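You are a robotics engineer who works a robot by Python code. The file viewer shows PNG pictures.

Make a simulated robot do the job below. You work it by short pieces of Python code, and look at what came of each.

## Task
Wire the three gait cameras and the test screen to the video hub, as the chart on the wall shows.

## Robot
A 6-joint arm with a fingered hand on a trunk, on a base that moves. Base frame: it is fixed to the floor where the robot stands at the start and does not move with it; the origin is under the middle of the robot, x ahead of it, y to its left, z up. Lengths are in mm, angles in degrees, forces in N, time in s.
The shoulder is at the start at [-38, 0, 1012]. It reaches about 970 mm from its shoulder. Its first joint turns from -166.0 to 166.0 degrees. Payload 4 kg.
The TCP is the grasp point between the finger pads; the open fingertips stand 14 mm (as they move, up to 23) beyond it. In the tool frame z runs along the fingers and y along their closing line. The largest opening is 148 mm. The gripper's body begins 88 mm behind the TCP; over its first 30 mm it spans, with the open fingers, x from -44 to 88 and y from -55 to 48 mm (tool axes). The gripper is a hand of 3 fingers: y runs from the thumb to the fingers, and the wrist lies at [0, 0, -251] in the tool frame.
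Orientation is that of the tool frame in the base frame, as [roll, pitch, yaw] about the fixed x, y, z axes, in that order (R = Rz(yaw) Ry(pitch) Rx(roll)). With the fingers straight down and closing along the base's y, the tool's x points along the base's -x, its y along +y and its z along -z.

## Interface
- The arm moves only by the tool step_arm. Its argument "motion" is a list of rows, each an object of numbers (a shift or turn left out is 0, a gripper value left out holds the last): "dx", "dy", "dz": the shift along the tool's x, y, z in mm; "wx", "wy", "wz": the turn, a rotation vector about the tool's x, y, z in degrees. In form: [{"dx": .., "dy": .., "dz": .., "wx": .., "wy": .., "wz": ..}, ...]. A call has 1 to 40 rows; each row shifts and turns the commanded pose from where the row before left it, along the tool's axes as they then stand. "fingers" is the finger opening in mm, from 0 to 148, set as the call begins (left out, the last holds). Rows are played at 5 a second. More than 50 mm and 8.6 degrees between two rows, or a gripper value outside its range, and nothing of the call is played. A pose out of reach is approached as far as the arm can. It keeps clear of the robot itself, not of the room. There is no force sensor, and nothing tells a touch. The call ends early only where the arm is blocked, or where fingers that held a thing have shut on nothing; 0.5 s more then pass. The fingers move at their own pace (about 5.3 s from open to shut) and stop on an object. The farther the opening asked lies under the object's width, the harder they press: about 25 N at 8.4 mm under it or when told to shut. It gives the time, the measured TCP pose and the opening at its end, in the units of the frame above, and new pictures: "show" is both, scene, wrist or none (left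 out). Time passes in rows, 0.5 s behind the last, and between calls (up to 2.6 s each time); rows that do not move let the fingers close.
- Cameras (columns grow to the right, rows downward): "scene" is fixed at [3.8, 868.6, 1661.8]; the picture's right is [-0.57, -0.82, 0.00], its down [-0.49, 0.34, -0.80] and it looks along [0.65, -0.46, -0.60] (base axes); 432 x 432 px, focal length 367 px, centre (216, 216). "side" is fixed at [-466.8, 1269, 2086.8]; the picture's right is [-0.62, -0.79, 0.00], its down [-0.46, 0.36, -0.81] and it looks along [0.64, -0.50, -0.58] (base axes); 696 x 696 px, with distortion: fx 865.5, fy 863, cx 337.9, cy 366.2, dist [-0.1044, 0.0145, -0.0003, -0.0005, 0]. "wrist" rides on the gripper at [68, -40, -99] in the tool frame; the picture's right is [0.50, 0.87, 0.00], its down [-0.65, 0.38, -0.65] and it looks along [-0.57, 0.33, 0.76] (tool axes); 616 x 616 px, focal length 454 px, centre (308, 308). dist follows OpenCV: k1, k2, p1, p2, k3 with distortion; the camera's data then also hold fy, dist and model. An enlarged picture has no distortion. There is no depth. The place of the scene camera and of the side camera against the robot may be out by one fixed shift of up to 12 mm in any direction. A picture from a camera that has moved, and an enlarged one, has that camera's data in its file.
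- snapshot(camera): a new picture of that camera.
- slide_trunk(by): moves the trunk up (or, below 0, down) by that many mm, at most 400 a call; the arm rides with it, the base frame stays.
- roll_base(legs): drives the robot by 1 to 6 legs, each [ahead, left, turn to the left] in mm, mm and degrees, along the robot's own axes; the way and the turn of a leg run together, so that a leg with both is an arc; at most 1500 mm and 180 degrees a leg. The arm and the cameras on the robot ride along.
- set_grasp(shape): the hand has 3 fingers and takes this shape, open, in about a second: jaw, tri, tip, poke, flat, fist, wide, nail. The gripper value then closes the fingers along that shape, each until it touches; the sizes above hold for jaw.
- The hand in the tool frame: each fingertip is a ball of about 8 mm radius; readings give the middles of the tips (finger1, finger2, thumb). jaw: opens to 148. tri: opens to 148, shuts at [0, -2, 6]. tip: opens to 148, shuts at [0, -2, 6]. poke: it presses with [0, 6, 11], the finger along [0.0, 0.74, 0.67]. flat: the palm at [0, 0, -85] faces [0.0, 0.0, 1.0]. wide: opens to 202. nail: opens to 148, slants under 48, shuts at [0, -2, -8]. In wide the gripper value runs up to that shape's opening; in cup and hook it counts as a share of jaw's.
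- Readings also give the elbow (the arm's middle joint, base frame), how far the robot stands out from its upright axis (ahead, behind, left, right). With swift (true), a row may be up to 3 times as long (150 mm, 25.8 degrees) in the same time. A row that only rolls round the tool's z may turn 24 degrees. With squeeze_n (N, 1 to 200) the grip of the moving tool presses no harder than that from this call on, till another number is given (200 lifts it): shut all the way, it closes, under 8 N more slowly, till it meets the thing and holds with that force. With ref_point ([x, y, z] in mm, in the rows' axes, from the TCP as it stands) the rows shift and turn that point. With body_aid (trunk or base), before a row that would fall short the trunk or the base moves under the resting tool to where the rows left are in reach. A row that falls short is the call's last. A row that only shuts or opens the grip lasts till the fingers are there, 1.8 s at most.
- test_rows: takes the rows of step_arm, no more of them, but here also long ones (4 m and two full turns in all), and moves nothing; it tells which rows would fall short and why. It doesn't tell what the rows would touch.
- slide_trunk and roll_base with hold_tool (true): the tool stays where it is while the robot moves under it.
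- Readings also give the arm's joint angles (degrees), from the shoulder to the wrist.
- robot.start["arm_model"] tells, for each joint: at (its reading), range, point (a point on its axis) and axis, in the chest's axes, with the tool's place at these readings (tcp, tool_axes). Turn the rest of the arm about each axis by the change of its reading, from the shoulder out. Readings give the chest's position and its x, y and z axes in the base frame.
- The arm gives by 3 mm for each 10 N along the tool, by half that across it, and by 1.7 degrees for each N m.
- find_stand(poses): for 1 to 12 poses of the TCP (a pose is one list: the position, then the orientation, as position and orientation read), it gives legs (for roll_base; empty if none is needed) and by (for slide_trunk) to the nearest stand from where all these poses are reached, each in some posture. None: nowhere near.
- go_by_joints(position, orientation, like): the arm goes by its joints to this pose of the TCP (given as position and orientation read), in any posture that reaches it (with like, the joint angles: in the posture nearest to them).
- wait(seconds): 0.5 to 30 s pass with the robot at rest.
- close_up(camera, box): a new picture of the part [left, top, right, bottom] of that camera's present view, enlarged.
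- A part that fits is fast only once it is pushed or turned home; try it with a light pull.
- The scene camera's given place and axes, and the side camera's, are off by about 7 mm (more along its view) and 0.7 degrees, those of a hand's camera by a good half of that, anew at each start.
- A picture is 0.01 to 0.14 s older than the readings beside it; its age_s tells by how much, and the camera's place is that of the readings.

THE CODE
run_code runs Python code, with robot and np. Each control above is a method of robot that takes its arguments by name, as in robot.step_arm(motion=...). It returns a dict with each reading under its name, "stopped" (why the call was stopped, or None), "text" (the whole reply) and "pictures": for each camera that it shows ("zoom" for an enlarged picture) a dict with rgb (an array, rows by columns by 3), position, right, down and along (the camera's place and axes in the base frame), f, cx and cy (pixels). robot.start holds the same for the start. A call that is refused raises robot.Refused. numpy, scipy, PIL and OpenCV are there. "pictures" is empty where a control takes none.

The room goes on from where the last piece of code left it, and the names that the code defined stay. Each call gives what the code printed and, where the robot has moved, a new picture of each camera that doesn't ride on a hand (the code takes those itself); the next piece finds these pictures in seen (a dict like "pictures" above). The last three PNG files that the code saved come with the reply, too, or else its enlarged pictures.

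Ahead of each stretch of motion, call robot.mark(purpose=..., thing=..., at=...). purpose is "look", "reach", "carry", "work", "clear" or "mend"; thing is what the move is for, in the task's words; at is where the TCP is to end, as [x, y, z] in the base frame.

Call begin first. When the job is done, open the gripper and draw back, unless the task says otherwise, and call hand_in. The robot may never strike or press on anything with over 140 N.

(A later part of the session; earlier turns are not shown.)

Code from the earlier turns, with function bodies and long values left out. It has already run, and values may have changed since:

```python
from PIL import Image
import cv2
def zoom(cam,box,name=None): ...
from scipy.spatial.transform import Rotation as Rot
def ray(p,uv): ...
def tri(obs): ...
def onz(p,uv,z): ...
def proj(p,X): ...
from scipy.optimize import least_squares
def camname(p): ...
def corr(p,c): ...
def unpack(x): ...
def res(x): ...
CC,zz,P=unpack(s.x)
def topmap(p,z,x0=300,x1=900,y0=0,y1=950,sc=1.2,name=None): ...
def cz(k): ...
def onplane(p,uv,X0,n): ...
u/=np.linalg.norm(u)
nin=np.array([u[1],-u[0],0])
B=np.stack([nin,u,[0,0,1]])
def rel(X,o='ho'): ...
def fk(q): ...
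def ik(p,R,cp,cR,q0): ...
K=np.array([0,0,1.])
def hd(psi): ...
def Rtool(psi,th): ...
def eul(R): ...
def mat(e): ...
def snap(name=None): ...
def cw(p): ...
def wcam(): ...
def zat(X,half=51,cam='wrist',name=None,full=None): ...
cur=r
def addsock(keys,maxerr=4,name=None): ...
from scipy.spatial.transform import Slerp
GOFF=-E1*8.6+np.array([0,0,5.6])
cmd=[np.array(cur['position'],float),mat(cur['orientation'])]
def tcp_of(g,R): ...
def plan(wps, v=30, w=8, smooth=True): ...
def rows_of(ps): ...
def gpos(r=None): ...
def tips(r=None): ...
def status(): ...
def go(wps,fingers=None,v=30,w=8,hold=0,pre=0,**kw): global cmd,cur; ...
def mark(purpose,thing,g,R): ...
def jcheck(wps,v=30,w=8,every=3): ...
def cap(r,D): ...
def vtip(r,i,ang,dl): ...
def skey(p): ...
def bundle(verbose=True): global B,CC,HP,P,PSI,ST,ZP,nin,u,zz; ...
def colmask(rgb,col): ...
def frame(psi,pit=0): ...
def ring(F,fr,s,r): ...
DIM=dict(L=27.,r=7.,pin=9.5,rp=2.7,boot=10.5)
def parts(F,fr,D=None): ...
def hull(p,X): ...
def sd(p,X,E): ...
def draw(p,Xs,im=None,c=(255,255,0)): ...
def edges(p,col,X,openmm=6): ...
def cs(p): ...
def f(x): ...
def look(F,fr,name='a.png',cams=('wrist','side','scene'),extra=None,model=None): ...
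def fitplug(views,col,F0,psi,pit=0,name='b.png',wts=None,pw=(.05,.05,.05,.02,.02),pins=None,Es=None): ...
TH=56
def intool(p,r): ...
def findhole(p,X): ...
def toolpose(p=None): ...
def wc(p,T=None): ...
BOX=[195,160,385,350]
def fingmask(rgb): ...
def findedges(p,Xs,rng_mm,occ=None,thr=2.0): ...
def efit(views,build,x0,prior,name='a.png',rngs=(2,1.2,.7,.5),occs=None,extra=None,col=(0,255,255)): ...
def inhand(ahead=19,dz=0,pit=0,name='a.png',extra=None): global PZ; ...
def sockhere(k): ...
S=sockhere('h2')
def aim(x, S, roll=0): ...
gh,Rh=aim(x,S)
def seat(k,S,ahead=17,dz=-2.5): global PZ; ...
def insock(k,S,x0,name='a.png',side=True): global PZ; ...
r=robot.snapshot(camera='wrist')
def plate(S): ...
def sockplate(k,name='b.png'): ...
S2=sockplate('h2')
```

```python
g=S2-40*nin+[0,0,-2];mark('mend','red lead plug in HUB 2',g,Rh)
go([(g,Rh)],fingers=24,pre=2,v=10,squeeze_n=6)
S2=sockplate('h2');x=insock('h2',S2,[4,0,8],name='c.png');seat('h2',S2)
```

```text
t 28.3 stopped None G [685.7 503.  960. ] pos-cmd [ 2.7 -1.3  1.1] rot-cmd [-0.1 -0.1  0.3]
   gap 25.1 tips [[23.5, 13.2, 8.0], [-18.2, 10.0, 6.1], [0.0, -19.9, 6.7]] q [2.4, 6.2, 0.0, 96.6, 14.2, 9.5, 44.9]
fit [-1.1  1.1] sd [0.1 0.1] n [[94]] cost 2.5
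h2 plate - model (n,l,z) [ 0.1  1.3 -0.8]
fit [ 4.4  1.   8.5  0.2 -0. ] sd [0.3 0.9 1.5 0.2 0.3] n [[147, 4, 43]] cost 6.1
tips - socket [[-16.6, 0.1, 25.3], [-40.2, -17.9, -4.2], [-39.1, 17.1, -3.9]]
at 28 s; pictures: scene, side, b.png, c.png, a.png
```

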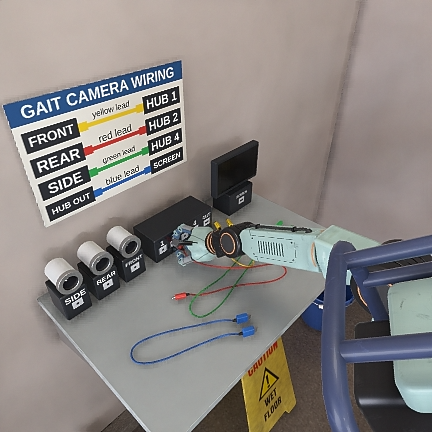

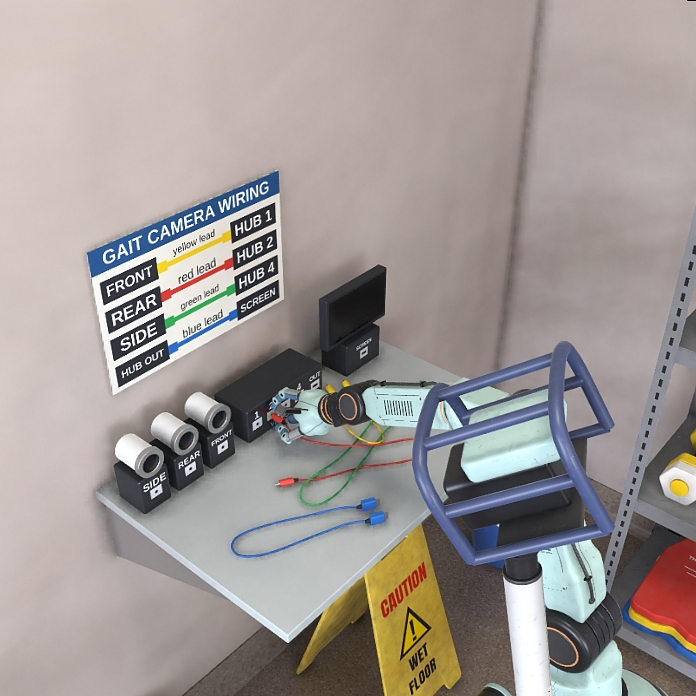

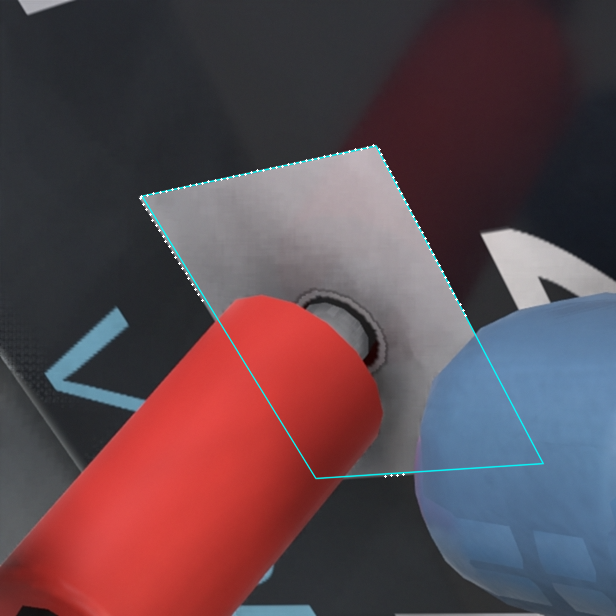

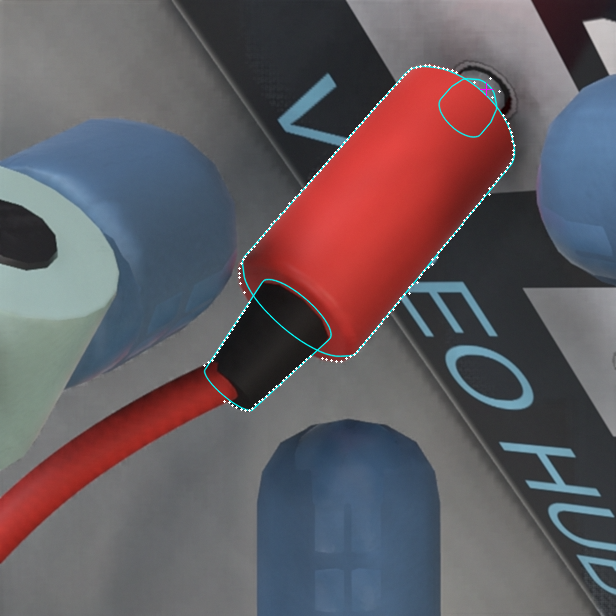

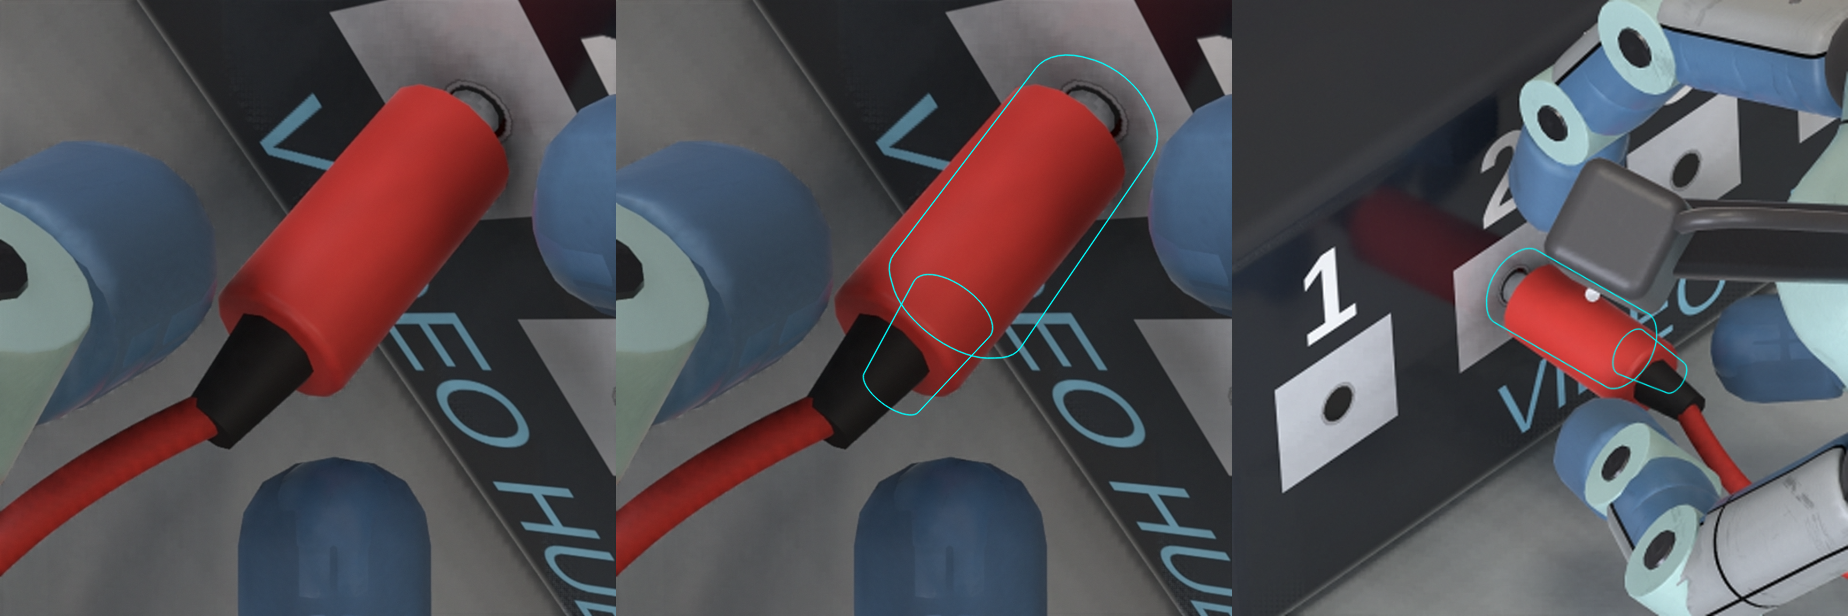

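```python
S=S2.copy()
go([(S-42*nin+[0,0,-9.3],Rh)],fingers=6,v=4,hold=3,squeeze_n=4)
print('tips - socket',((tips()-S)@B.T).round(1).tolist());zoom('wrist',[185,165,385,365],'c.png')
mark('work','red lead plug into HUB 2',S-31*nin+[0,0,-3.3],Rh)
go([(S-39.5*nin+[0,0,-3.5],Rh),(S-31*nin+[0,0,-3.3],Rh)],v=3)
S2=sockplate('h2',name=None);x=insock('h2',S2,[2,0,3],name='b.png');seat('h2',S2)
```

```text
t 29.7 stopped None G [681.1 503.8 953.8] pos-cmd [-0.3  0.4  1.6] rot-cmd [-0.1 -0.3  0.2]
   gap 9.0 tips [[10.9, 6.7, 5.6], [-9.0, 4.9, 5.1], [-0.2, -12.1, 5.8]] q [2.4, 6.1, 0.0, 97.9, 16.5, 8.1, 42.6]
tips - socket [[-29.8, 0.1, 9.7], [-40.7, -8.3, -4.7], [-40.6, 10.8, -5.9]]
t 31.1 stopped None G [688.4 504.4 958.7] pos-cmd [-3.7 -1.1  0.5] rot-cmd [-0.2  0.1  0.2]
   gap 9.1 tips [[7.0, 3.4, 3.6], [-10.0, 4.4, 5.6], [-0.7, -10.7, 5.5]] q [2.3, 7.0, 0.0, 95.5, 13.2, 10.1, 45.9]
fit [-2.9 -1.5] sd [0.  0.1] n [[103]] cost 0.4
h2 plate - model (n,l,z) [2.6 1.7 1.1]
fit [ 2.9 -0.1  9.   0.  -0.3] sd [0.4 1.4 2.2 0.2 0.3] n [[84, 0, 21]] cost 3.9
tips - socket [[-27.1, -0.1, 9.4], [-33.8, -9.4, -3.3], [-33.5, 8.3, -2.9]]
at 31 s; pictures: scene, side, c.png, b.png, a.png
```

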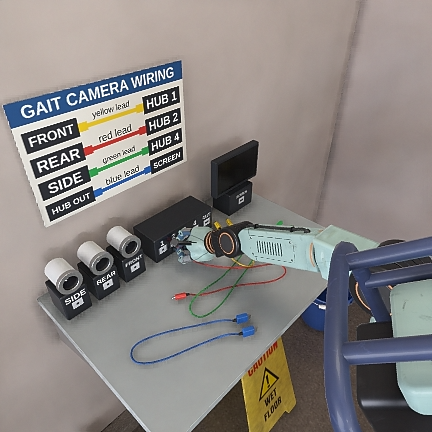

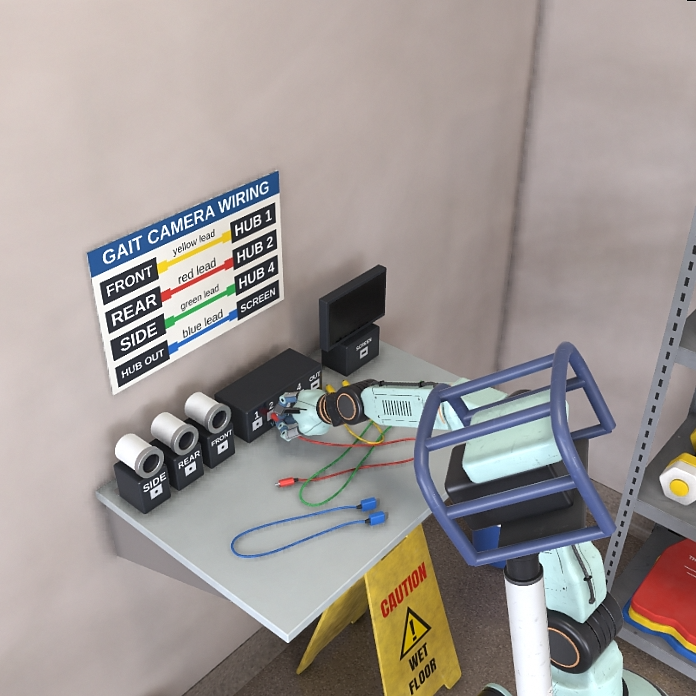

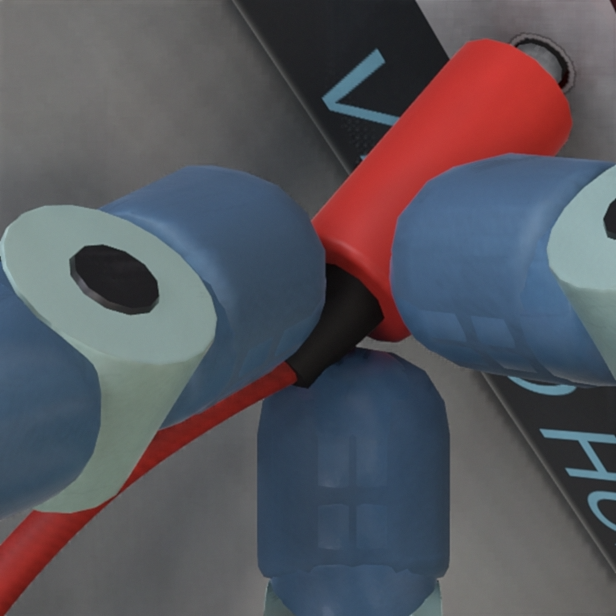

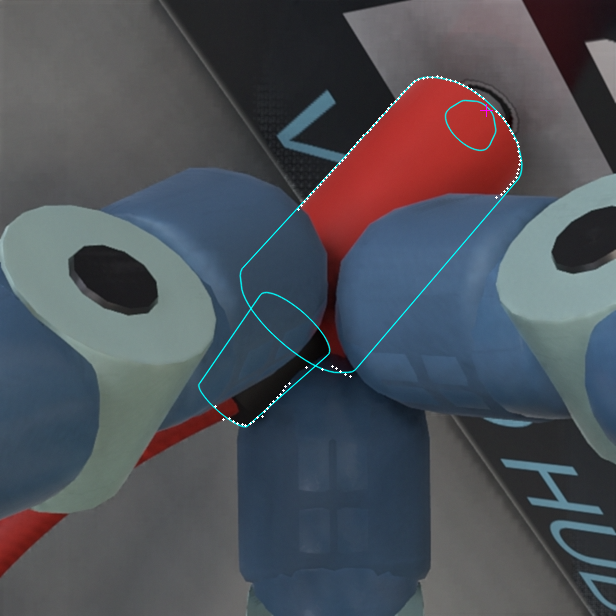

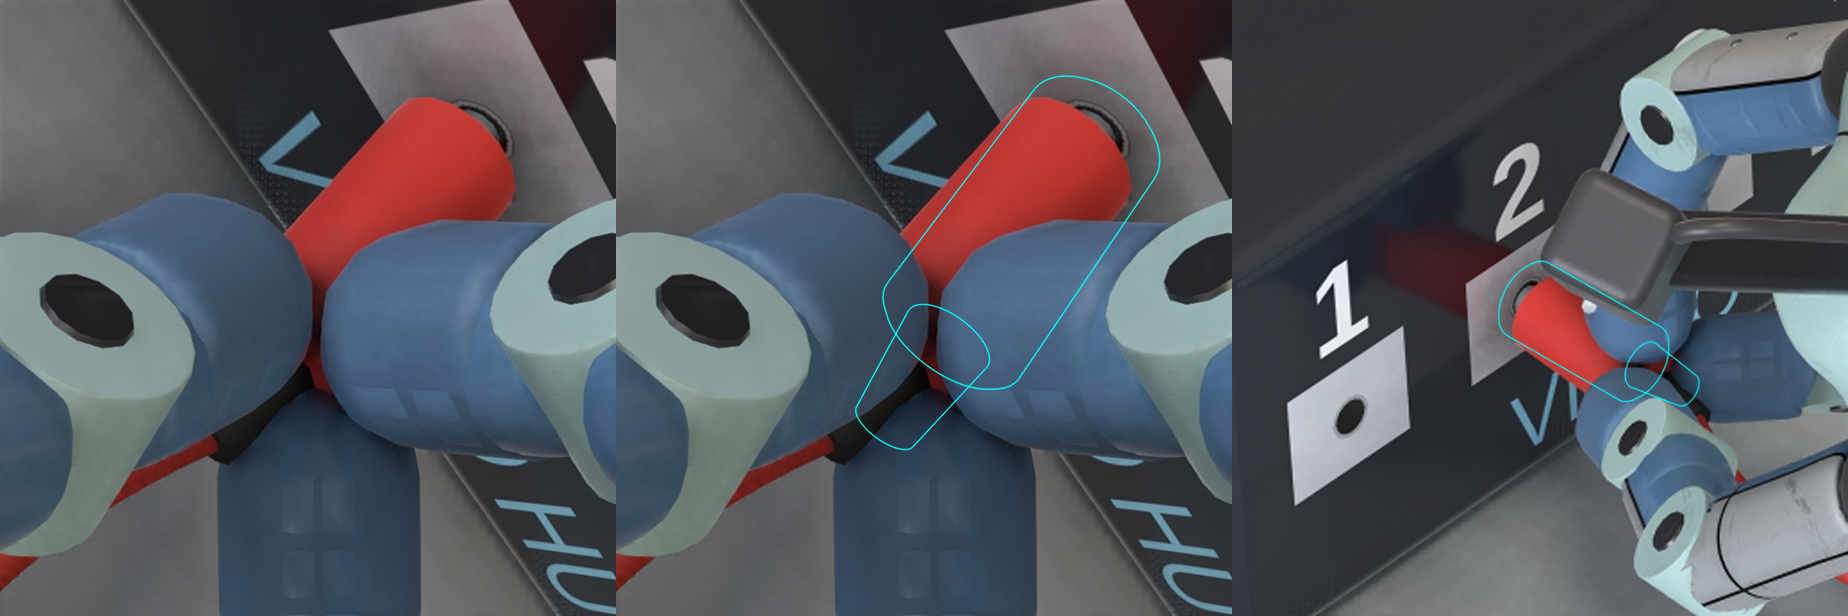

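```python
go([(S-31*nin+[0,0,1.0],Rh)],v=2,hold=1)
print(cur['robot x, y, heading'],cur['chest position'])
S2=sockplate('h2',name=None);x=insock('h2',S2,[2,0,3],name='b.png');seat('h2',S2)
```

```text
t 32.1 stopped None G [690.  505.  961.8] pos-cmd [-2.1 -0.5 -0.7] rot-cmd [-0.2  0.1  0.2]
   gap 8.6 tips [[6.1, 3.0, 4.1], [-10.0, 4.4, 5.6], [-0.7, -10.7, 5.5]] q [2.4, 7.0, 0.0, 94.8, 12.6, 10.8, 46.5]
[20.4, 391.6, 10.9] [-27.5, 384.8, 902.7]
fit [-2.6 -0.4] sd [0.1 0.1] n [[104]] cost 0.9
h2 plate - model (n,l,z) [1.8 1.9 0.3]
fit [ 0.4  1.   2.1 -0.   0. ] sd [0.4 1.  1.5 0.2 0.3] n [[82, 0, 25]] cost 2.8
tips - socket [[-25.8, -0.2, 13.0], [-32.3, -9.4, 1.4], [-32.1, 8.3, 1.8]]
at 32 s; pictures: scene, side, b.png, a.png
```

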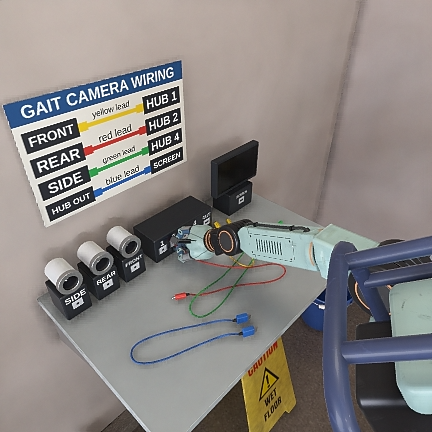

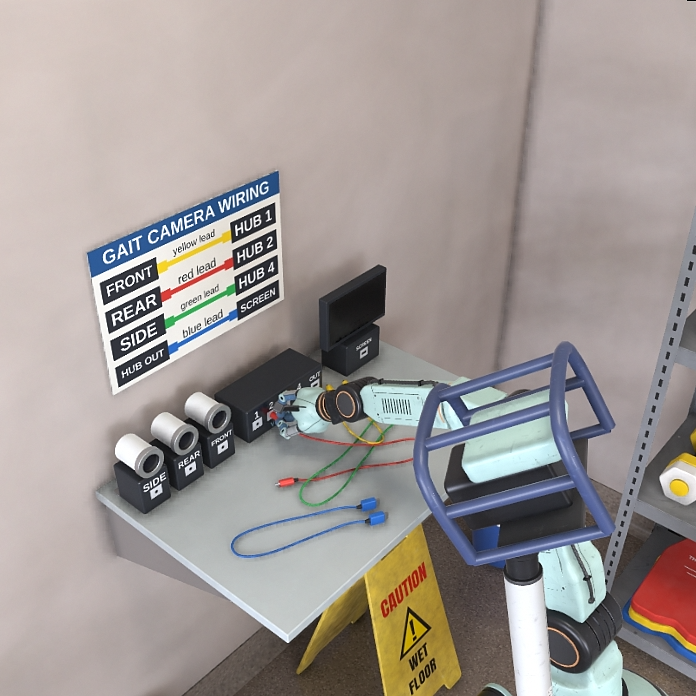

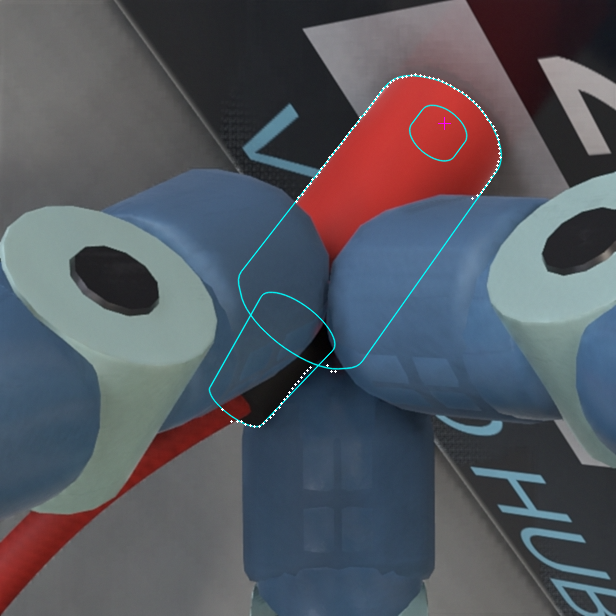

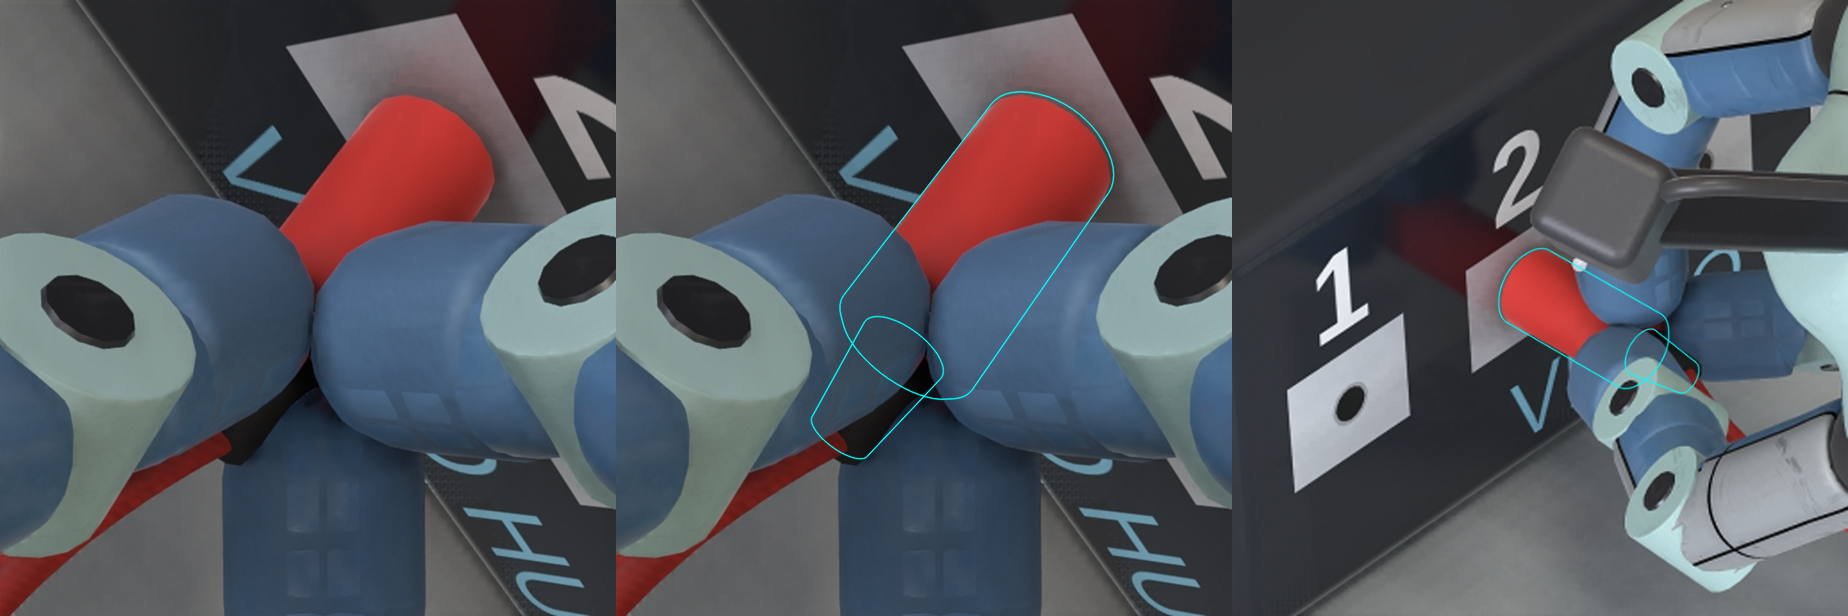

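```python
go([(S-29.5*nin+[0,0,1.5],Rh),(S-37*nin+[0,0,0.5],Rh)],v=2)
S2=sockplate('h2',name=None);x=insock('h2',S2,[.5,0,1],name='b.png');seat('h2',S2)
```

```text
t 33.7 stopped None G [688.7 505.6 961.8] pos-cmd [ 2.4  1.3 -0.2] rot-cmd [-0.1 -0.1  0.3]
   gap 7.7 tips [[6.2, 4.0, 3.4], [-9.7, 6.6, 5.0], [0.3, -10.0, 5.1]] q [2.4, 6.5, 0.0, 95.7, 13.1, 10.1, 46.1]
fit [-1.5  1.2] sd [0.1 0.1] n [[108]] cost 2.3
h2 plate - model (n,l,z) [ 0.3  1.7 -0.9]
fit [ 0.4  1.7  0.9 -0.1  0.1] sd [0.4 1.1 1.7 0.2 0.3] n [[86, 0, 25]] cost 3.2
tips - socket [[-28.6, -0.5, 14.8], [-34.6, -10.7, 3.7], [-34.3, 8.7, 3.9]]
at 34 s; pictures: scene, side, b.png, a.png
```

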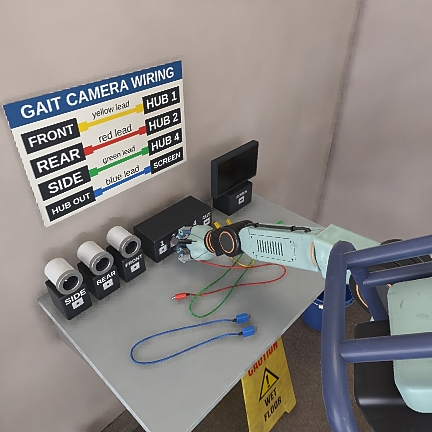

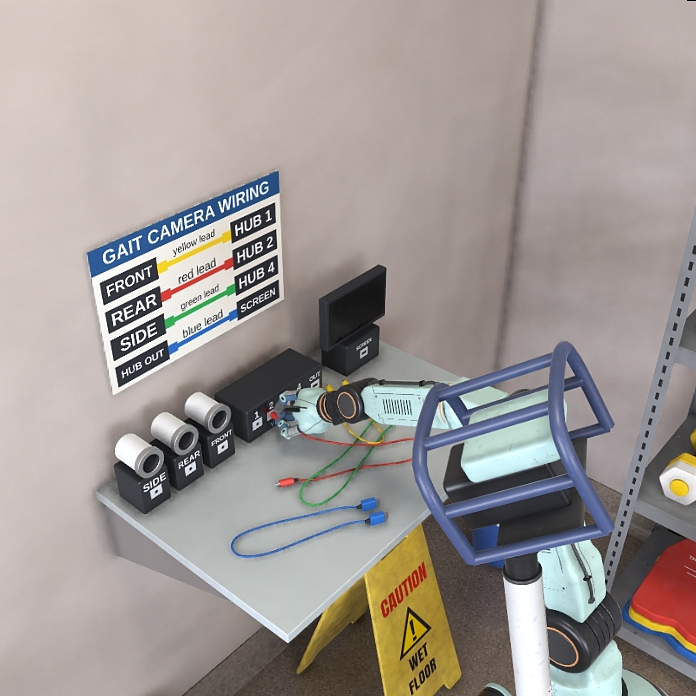

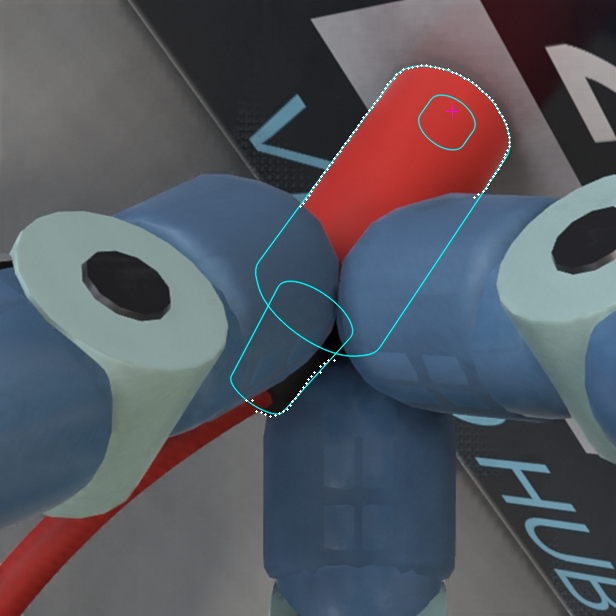

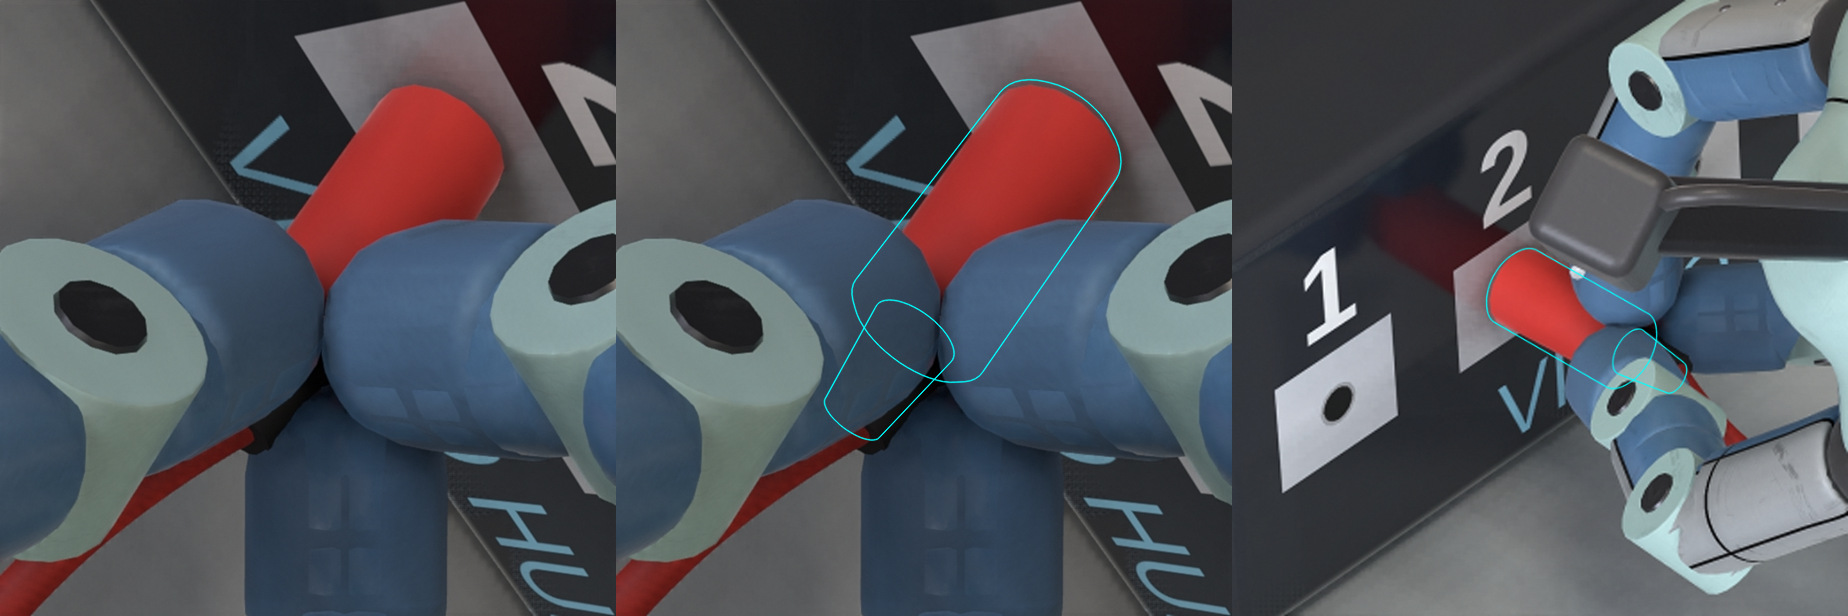

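```python
ZP=929.7;ZG=926.6
F=np.array([569.6,599.2,ZP]);psi=71.5;R=Rtool(psi,TH)
def gboot(F,psi): 
    g=F-35.3*hd(psi);g[2]=ZG;return g
g=gboot(F,psi)
mark('reach','second red lead plug',g,R)
g0=cmd[0]+cmd[1]@GOFF
go([(g0-10*nin+[0,0,18],cmd[1]),(g-10*hd(psi)+[0,0,40],Rtool(psi-8,TH)),(g-8*hd(psi)+[0,0,18],R)],fingers=15,pre=2,v=22)
def ontable(F,psi,name='a.png',cams=('wrist',),zs=.4,rngs=(3,2,1,.5)):
    vs=[wc(zat(F-15*hd(psi),half=100)) if c=='wrist' else cs(zat(F-15*hd(psi),half=30 if c=='side' else 22,cam=c)) for c in cams]
    x=efit(vs,lambda x:parts(x[:3],frame(x[3],x[4])),np.r_[F,psi,0],lambda x:[(x[2]-ZP)/zs,x[4]/1.],name=name,rngs=rngs);return x
x=ontable(F,psi);snap('b.png');zat(P['h2']-15*nin,half=25,cam='side',name='c.png');
```

```text
t 37.2 stopped None G [555.9 558.1 944.8] pos-cmd [0.1 0.  0.2] rot-cmd [-0.1  0.1  0.1]
   gap 16.1 tips [[13.0, 6.7, 6.0], [-13.9, 8.7, 5.2], [-0.3, -16.3, 5.8]] q [16.2, 7.8, 0.0, 98.3, 67.6, 65.4, -49.8]
fit [568.9 599.  929.3  71.   -0. ] sd [0.3 0.3 0.4 0.5 0.7] n [[117, 22, 0]] cost 5.8
at 37 s; pictures: scene, side, a.png, b.png, c.png
```

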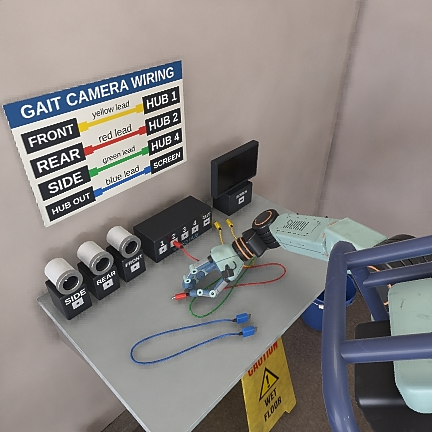

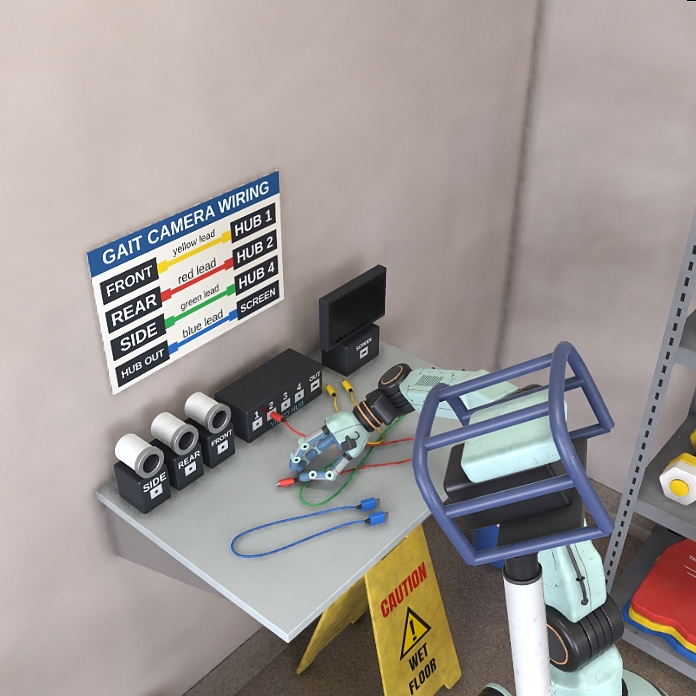

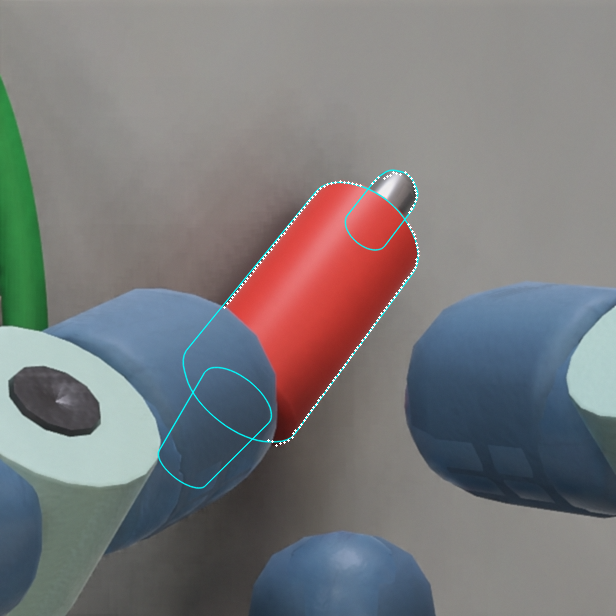

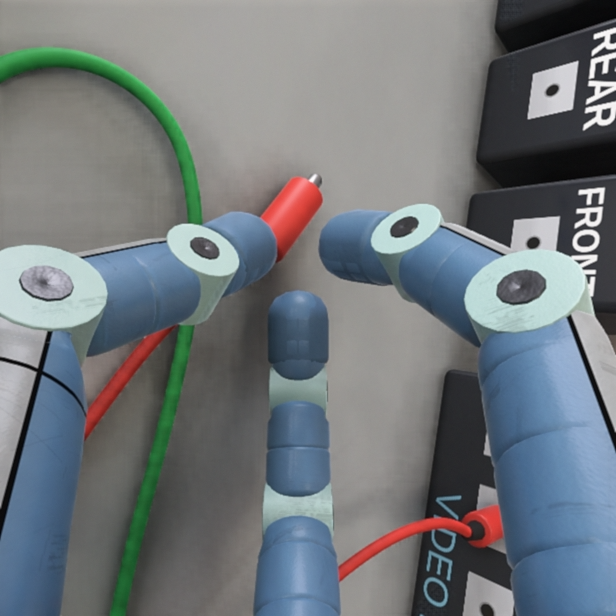

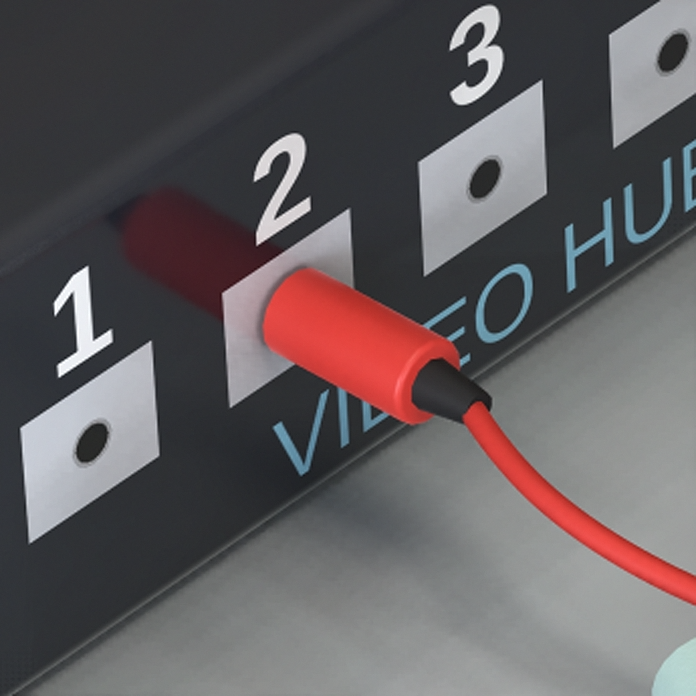

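```python
addsock(['rear','front'])
def gboot(F,psi): 
    g=F-34.8*hd(psi);g[2]=ZG;return g
F=x[:3];psi=x[3];R=Rtool(psi,TH);g=gboot(F,psi)
go([(g+[0,0,4],R),(g+[0,0,.7],R)],v=7)
go([(g,R)],fingers=4,hold=3,squeeze_n=5);print(tips())
zoom('wrist',[185,140,395,350],'b.png')
mark('carry','second red lead plug to REAR',P['rear']-34*nin,Rtool(PSI,TH))
go([(g+[0,0,15]+8*hd(psi),R)],v=9)
BOX=[200,130,410,340]
x=inhand(33)
```

```text
rear err mm [-2.28, 1.43] True
front err mm [-1.78, 1.1] True
t 38.4 stopped None G [557.1 566.6 928.3] pos-cmd [-0.4  0.6  1. ] rot-cmd [-0.  0.  0.]
   gap 15.2 tips [[13.0, 6.7, 6.0], [-13.2, 8.0, 5.0], [-0.3, -14.9, 6.0]] q [15.1, 8.7, 0.0, 99.9, 69.0, 63.1, -51.6]
t 39.9 stopped None G [558.7 566.2 926.4] pos-cmd [ 1.2  0.2 -0.2] rot-cmd [-0.   0.1  0.1]
   gap 9.2 tips [[7.3, 4.1, 4.2], [-8.7, 5.8, 5.0], [-0.8, -10.9, 5.1]] q [15.1, 8.9, 0.0, 99.9, 69.0, 63.0, -51.7]
[[561.4 574.2 941.3]
 [568.2 564.8 930. ]
 [550.5 570.1 928.8]]
t 40.7 stopped None G [560.8 572.7 941.1] pos-cmd [ 0.7 -0.9 -0.5] rot-cmd [-0.   0.1  0.1]
   gap 9.2 tips [[7.3, 4.1, 4.2], [-8.7, 5.8, 5.0], [-0.6, -10.0, 5.5]] q [14.1, 8.1, 0.0, 98.3, 68.0, 63.0, -48.9]
fit [570.4 604.  945.1  72.9  -5.7] sd [0.6 0.5 0.7 0.7 0.7] n [[38, 10, 12]] cost 5.3
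F from pinch (a,l,up) [30.4 -0.2  3.6] dyaw 1.8 top finger behind F 24.9
at 41 s; pictures: scene, side, b.png, a.png
```

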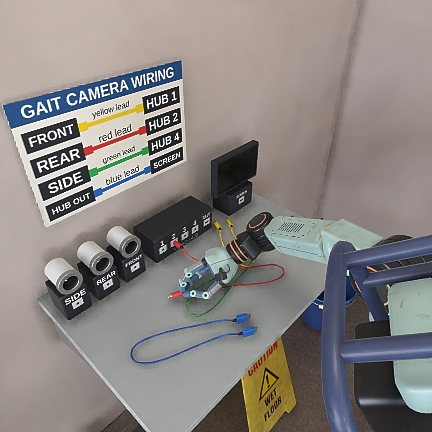

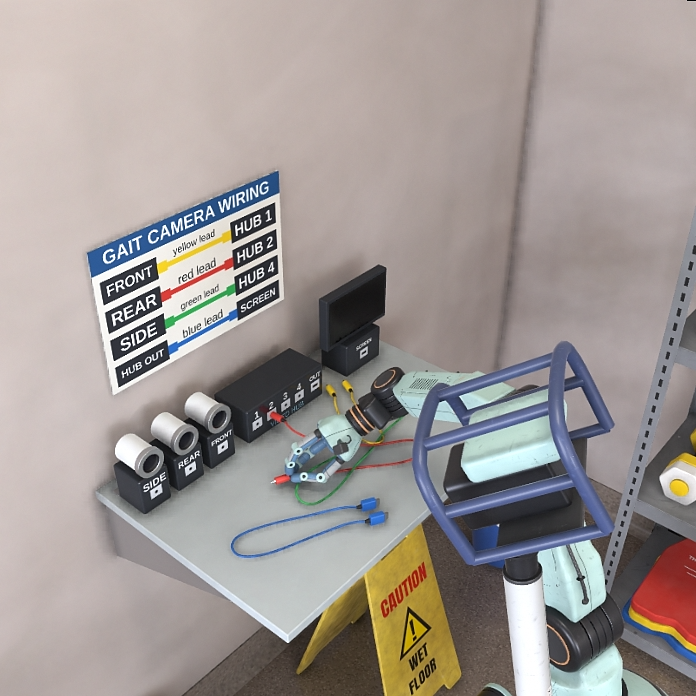

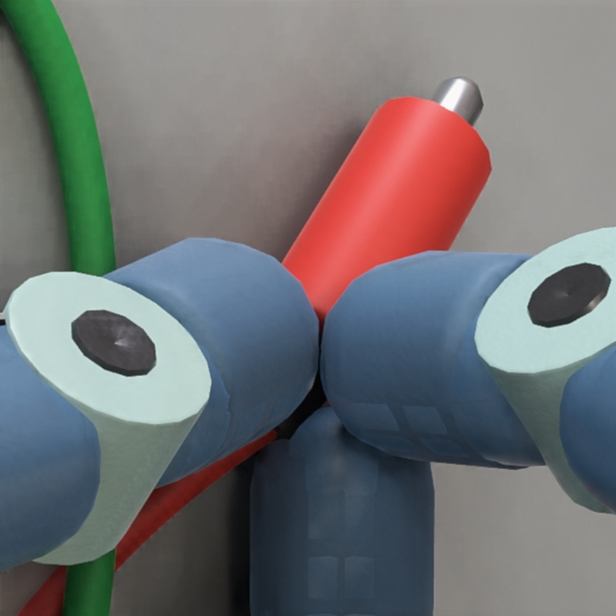

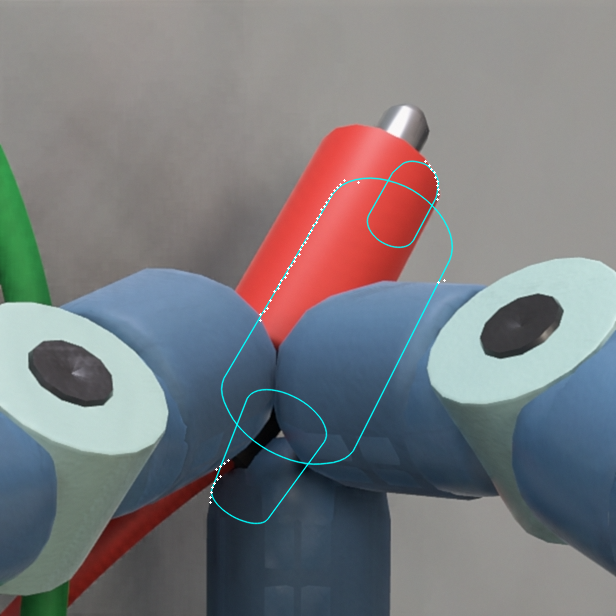

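```python
def coledges(p,col,X):
    E=edges(p,col,X,openmm=5)
    dark=cv2.dilate((cv2.GaussianBlur(p['rgb'],(0,0),1).max(2)<38).astype(np.uint8),np.ones((9,9)))
    return E
def inhand(col,ahead=33,pit=0,dyaw=0,name='a.png',extra=None,side=False,ys=8):
    global PZ
    pos,R=toolpose();PZ=wc(zoom('wrist',BOX));T=pos+np.array(cur['fingertips'])@R.T
    mid=(T[1]+T[2])/2;psi0=np.degrees(np.arctan2(R[1,2],R[0,2]));l=np.cross(K,hd(psi0));mid=mid-.5*l*((mid-pos)@l)
    def prior(x):
        a=frame(x[3],x[4])[0];c=x[:3]-a*((x[:3]-mid)@a)
        return [(c-mid)@l/.5,(c-mid)[2]/1.5,(x[3]-psi0-dyaw)/ys,(x[4]-pit)/10]
    build=lambda x:parts(x[:3],frame(x[3],x[4]))
    x0=np.r_[mid+ahead*frame(psi0+dyaw,pit)[0],psi0+dyaw,pit]
    E=coledges(PZ,col,x0[:3]-10*hd(psi0));sc=PZ['f']/140
    def f(x,c):
        r=sd(PZ,build(x)[0],E)/sc;r=np.sign(r)*c*np.sqrt(np.log1p((r/c)**2));return np.r_[r/.5,prior(x)]
    for c in(3,1,.3):x0=least_squares(f,x0,args=(c,)).x
    vs=[PZ]+([cs(zat(x0[:3],half=25,cam='side'))] if side else [])
    x=efit(vs,build,x0,prior,name=name,extra=extra,rngs=(1.5,1,.7,.5))
    fr=frame(x[3],x[4]);print('F from pinch (a,l,up)',np.array(fr)@(x[:3]-mid),'dyaw',round(x[3]-psi0,1),'pitch',round(x[4],1))
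    return x
x=inhand('red');p=cs(zat(x[:3],half=25,cam='side'));Image.fromarray(draw(p,parts(x[:3],frame(*x[3:])))).save('b.png')
```

```text
fit [569.8 611.  941.4  76.4  -2.1] sd [0.3 0.3 0.4 0.5 0.7] n [[88, 22, 16]] cost 3.7
F from pinch (a,l,up) [37.3  0.2 -1.8] dyaw 5.3 pitch -2.1
at 41 s; pictures: a.png, b.png
```

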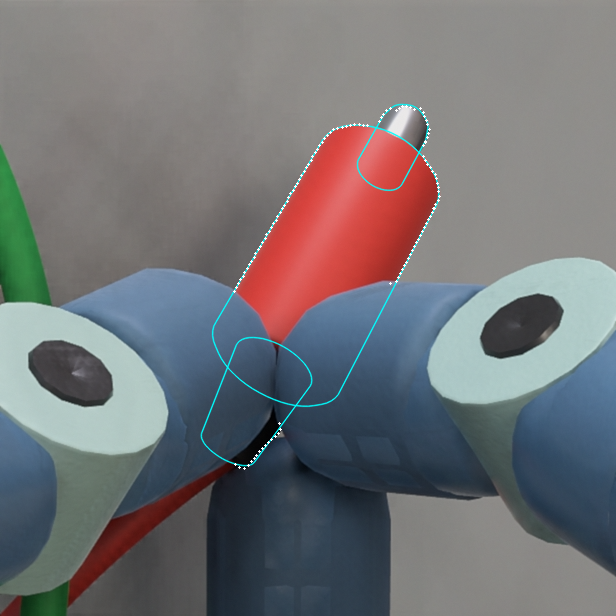

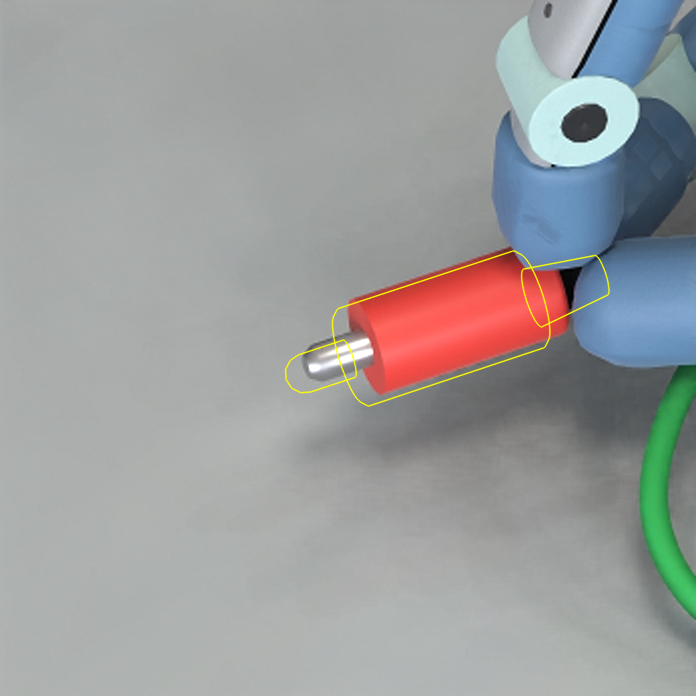

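```python
DS=1.4*u-.9*K
def carry(x,k,stand=16,lift=8,via=None,v=24):
    gh,Rh=aim(x,P[k]+DS);g1=gh-stand*nin;g0=cmd[0]+cmd[1]@GOFF
    sl=Slerp([0,1],Rot.from_matrix([cmd[1],Rh]));ge=g1-10*nin
    a=g0+.25*(ge-g0);a[2]=g1[2]+lift;b=g0+.85*(ge-g0);b[2]=g1[2]+lift
    wps=[(a,sl(.25).as_matrix()),(b,sl(.9).as_matrix()),(ge,Rh),(g1,Rh)]
    return go(wps,v=v,w=7)
carry(x,'rear')
S=sockplate('rear');x=inhand('red',36,-2,5,extra=S)
print('tip - socket',B@(x[:3]+9.3*frame(*x[3:])[0]-S))
V=look(x[:3]-DS,frame(*x[3:]),name='c.png',cams=('side','scene'),extra=P['rear'])
```

```text
t 42.8 stopped None G [596.  663.6 967.2] pos-cmd [-29.5 -56.9   6.9] rot-cmd [-0.1  0.6 23.4]
   gap 8.4 tips [[5.6, 3.8, 3.7], [-8.7, 5.7, 5.1], [-0.6, -10.0, 5.5]] q [-13.9, 0.1, 0.0, 106.4, 30.3, 3.3, 23.6]
fit [-0.4  1. ] sd [0.1 0.3] n [[17]] cost 0.4
rear plate - model (n,l,z) [-0.4  0.5 -0.8]
fit [649.3 712.8 963.7  23.4  -1.4] sd [0.4 0.1 0.4 0.5 0.7] n [[91, 21, 14]] cost 3.4
F from pinch (a,l,up) [37.2  0.1 -1.6] dyaw 9.0 pitch -1.4
tip - socket [-23.2  -8.7   1.8]
at 43 s; pictures: scene, side, b.png, a.png, c.png
```

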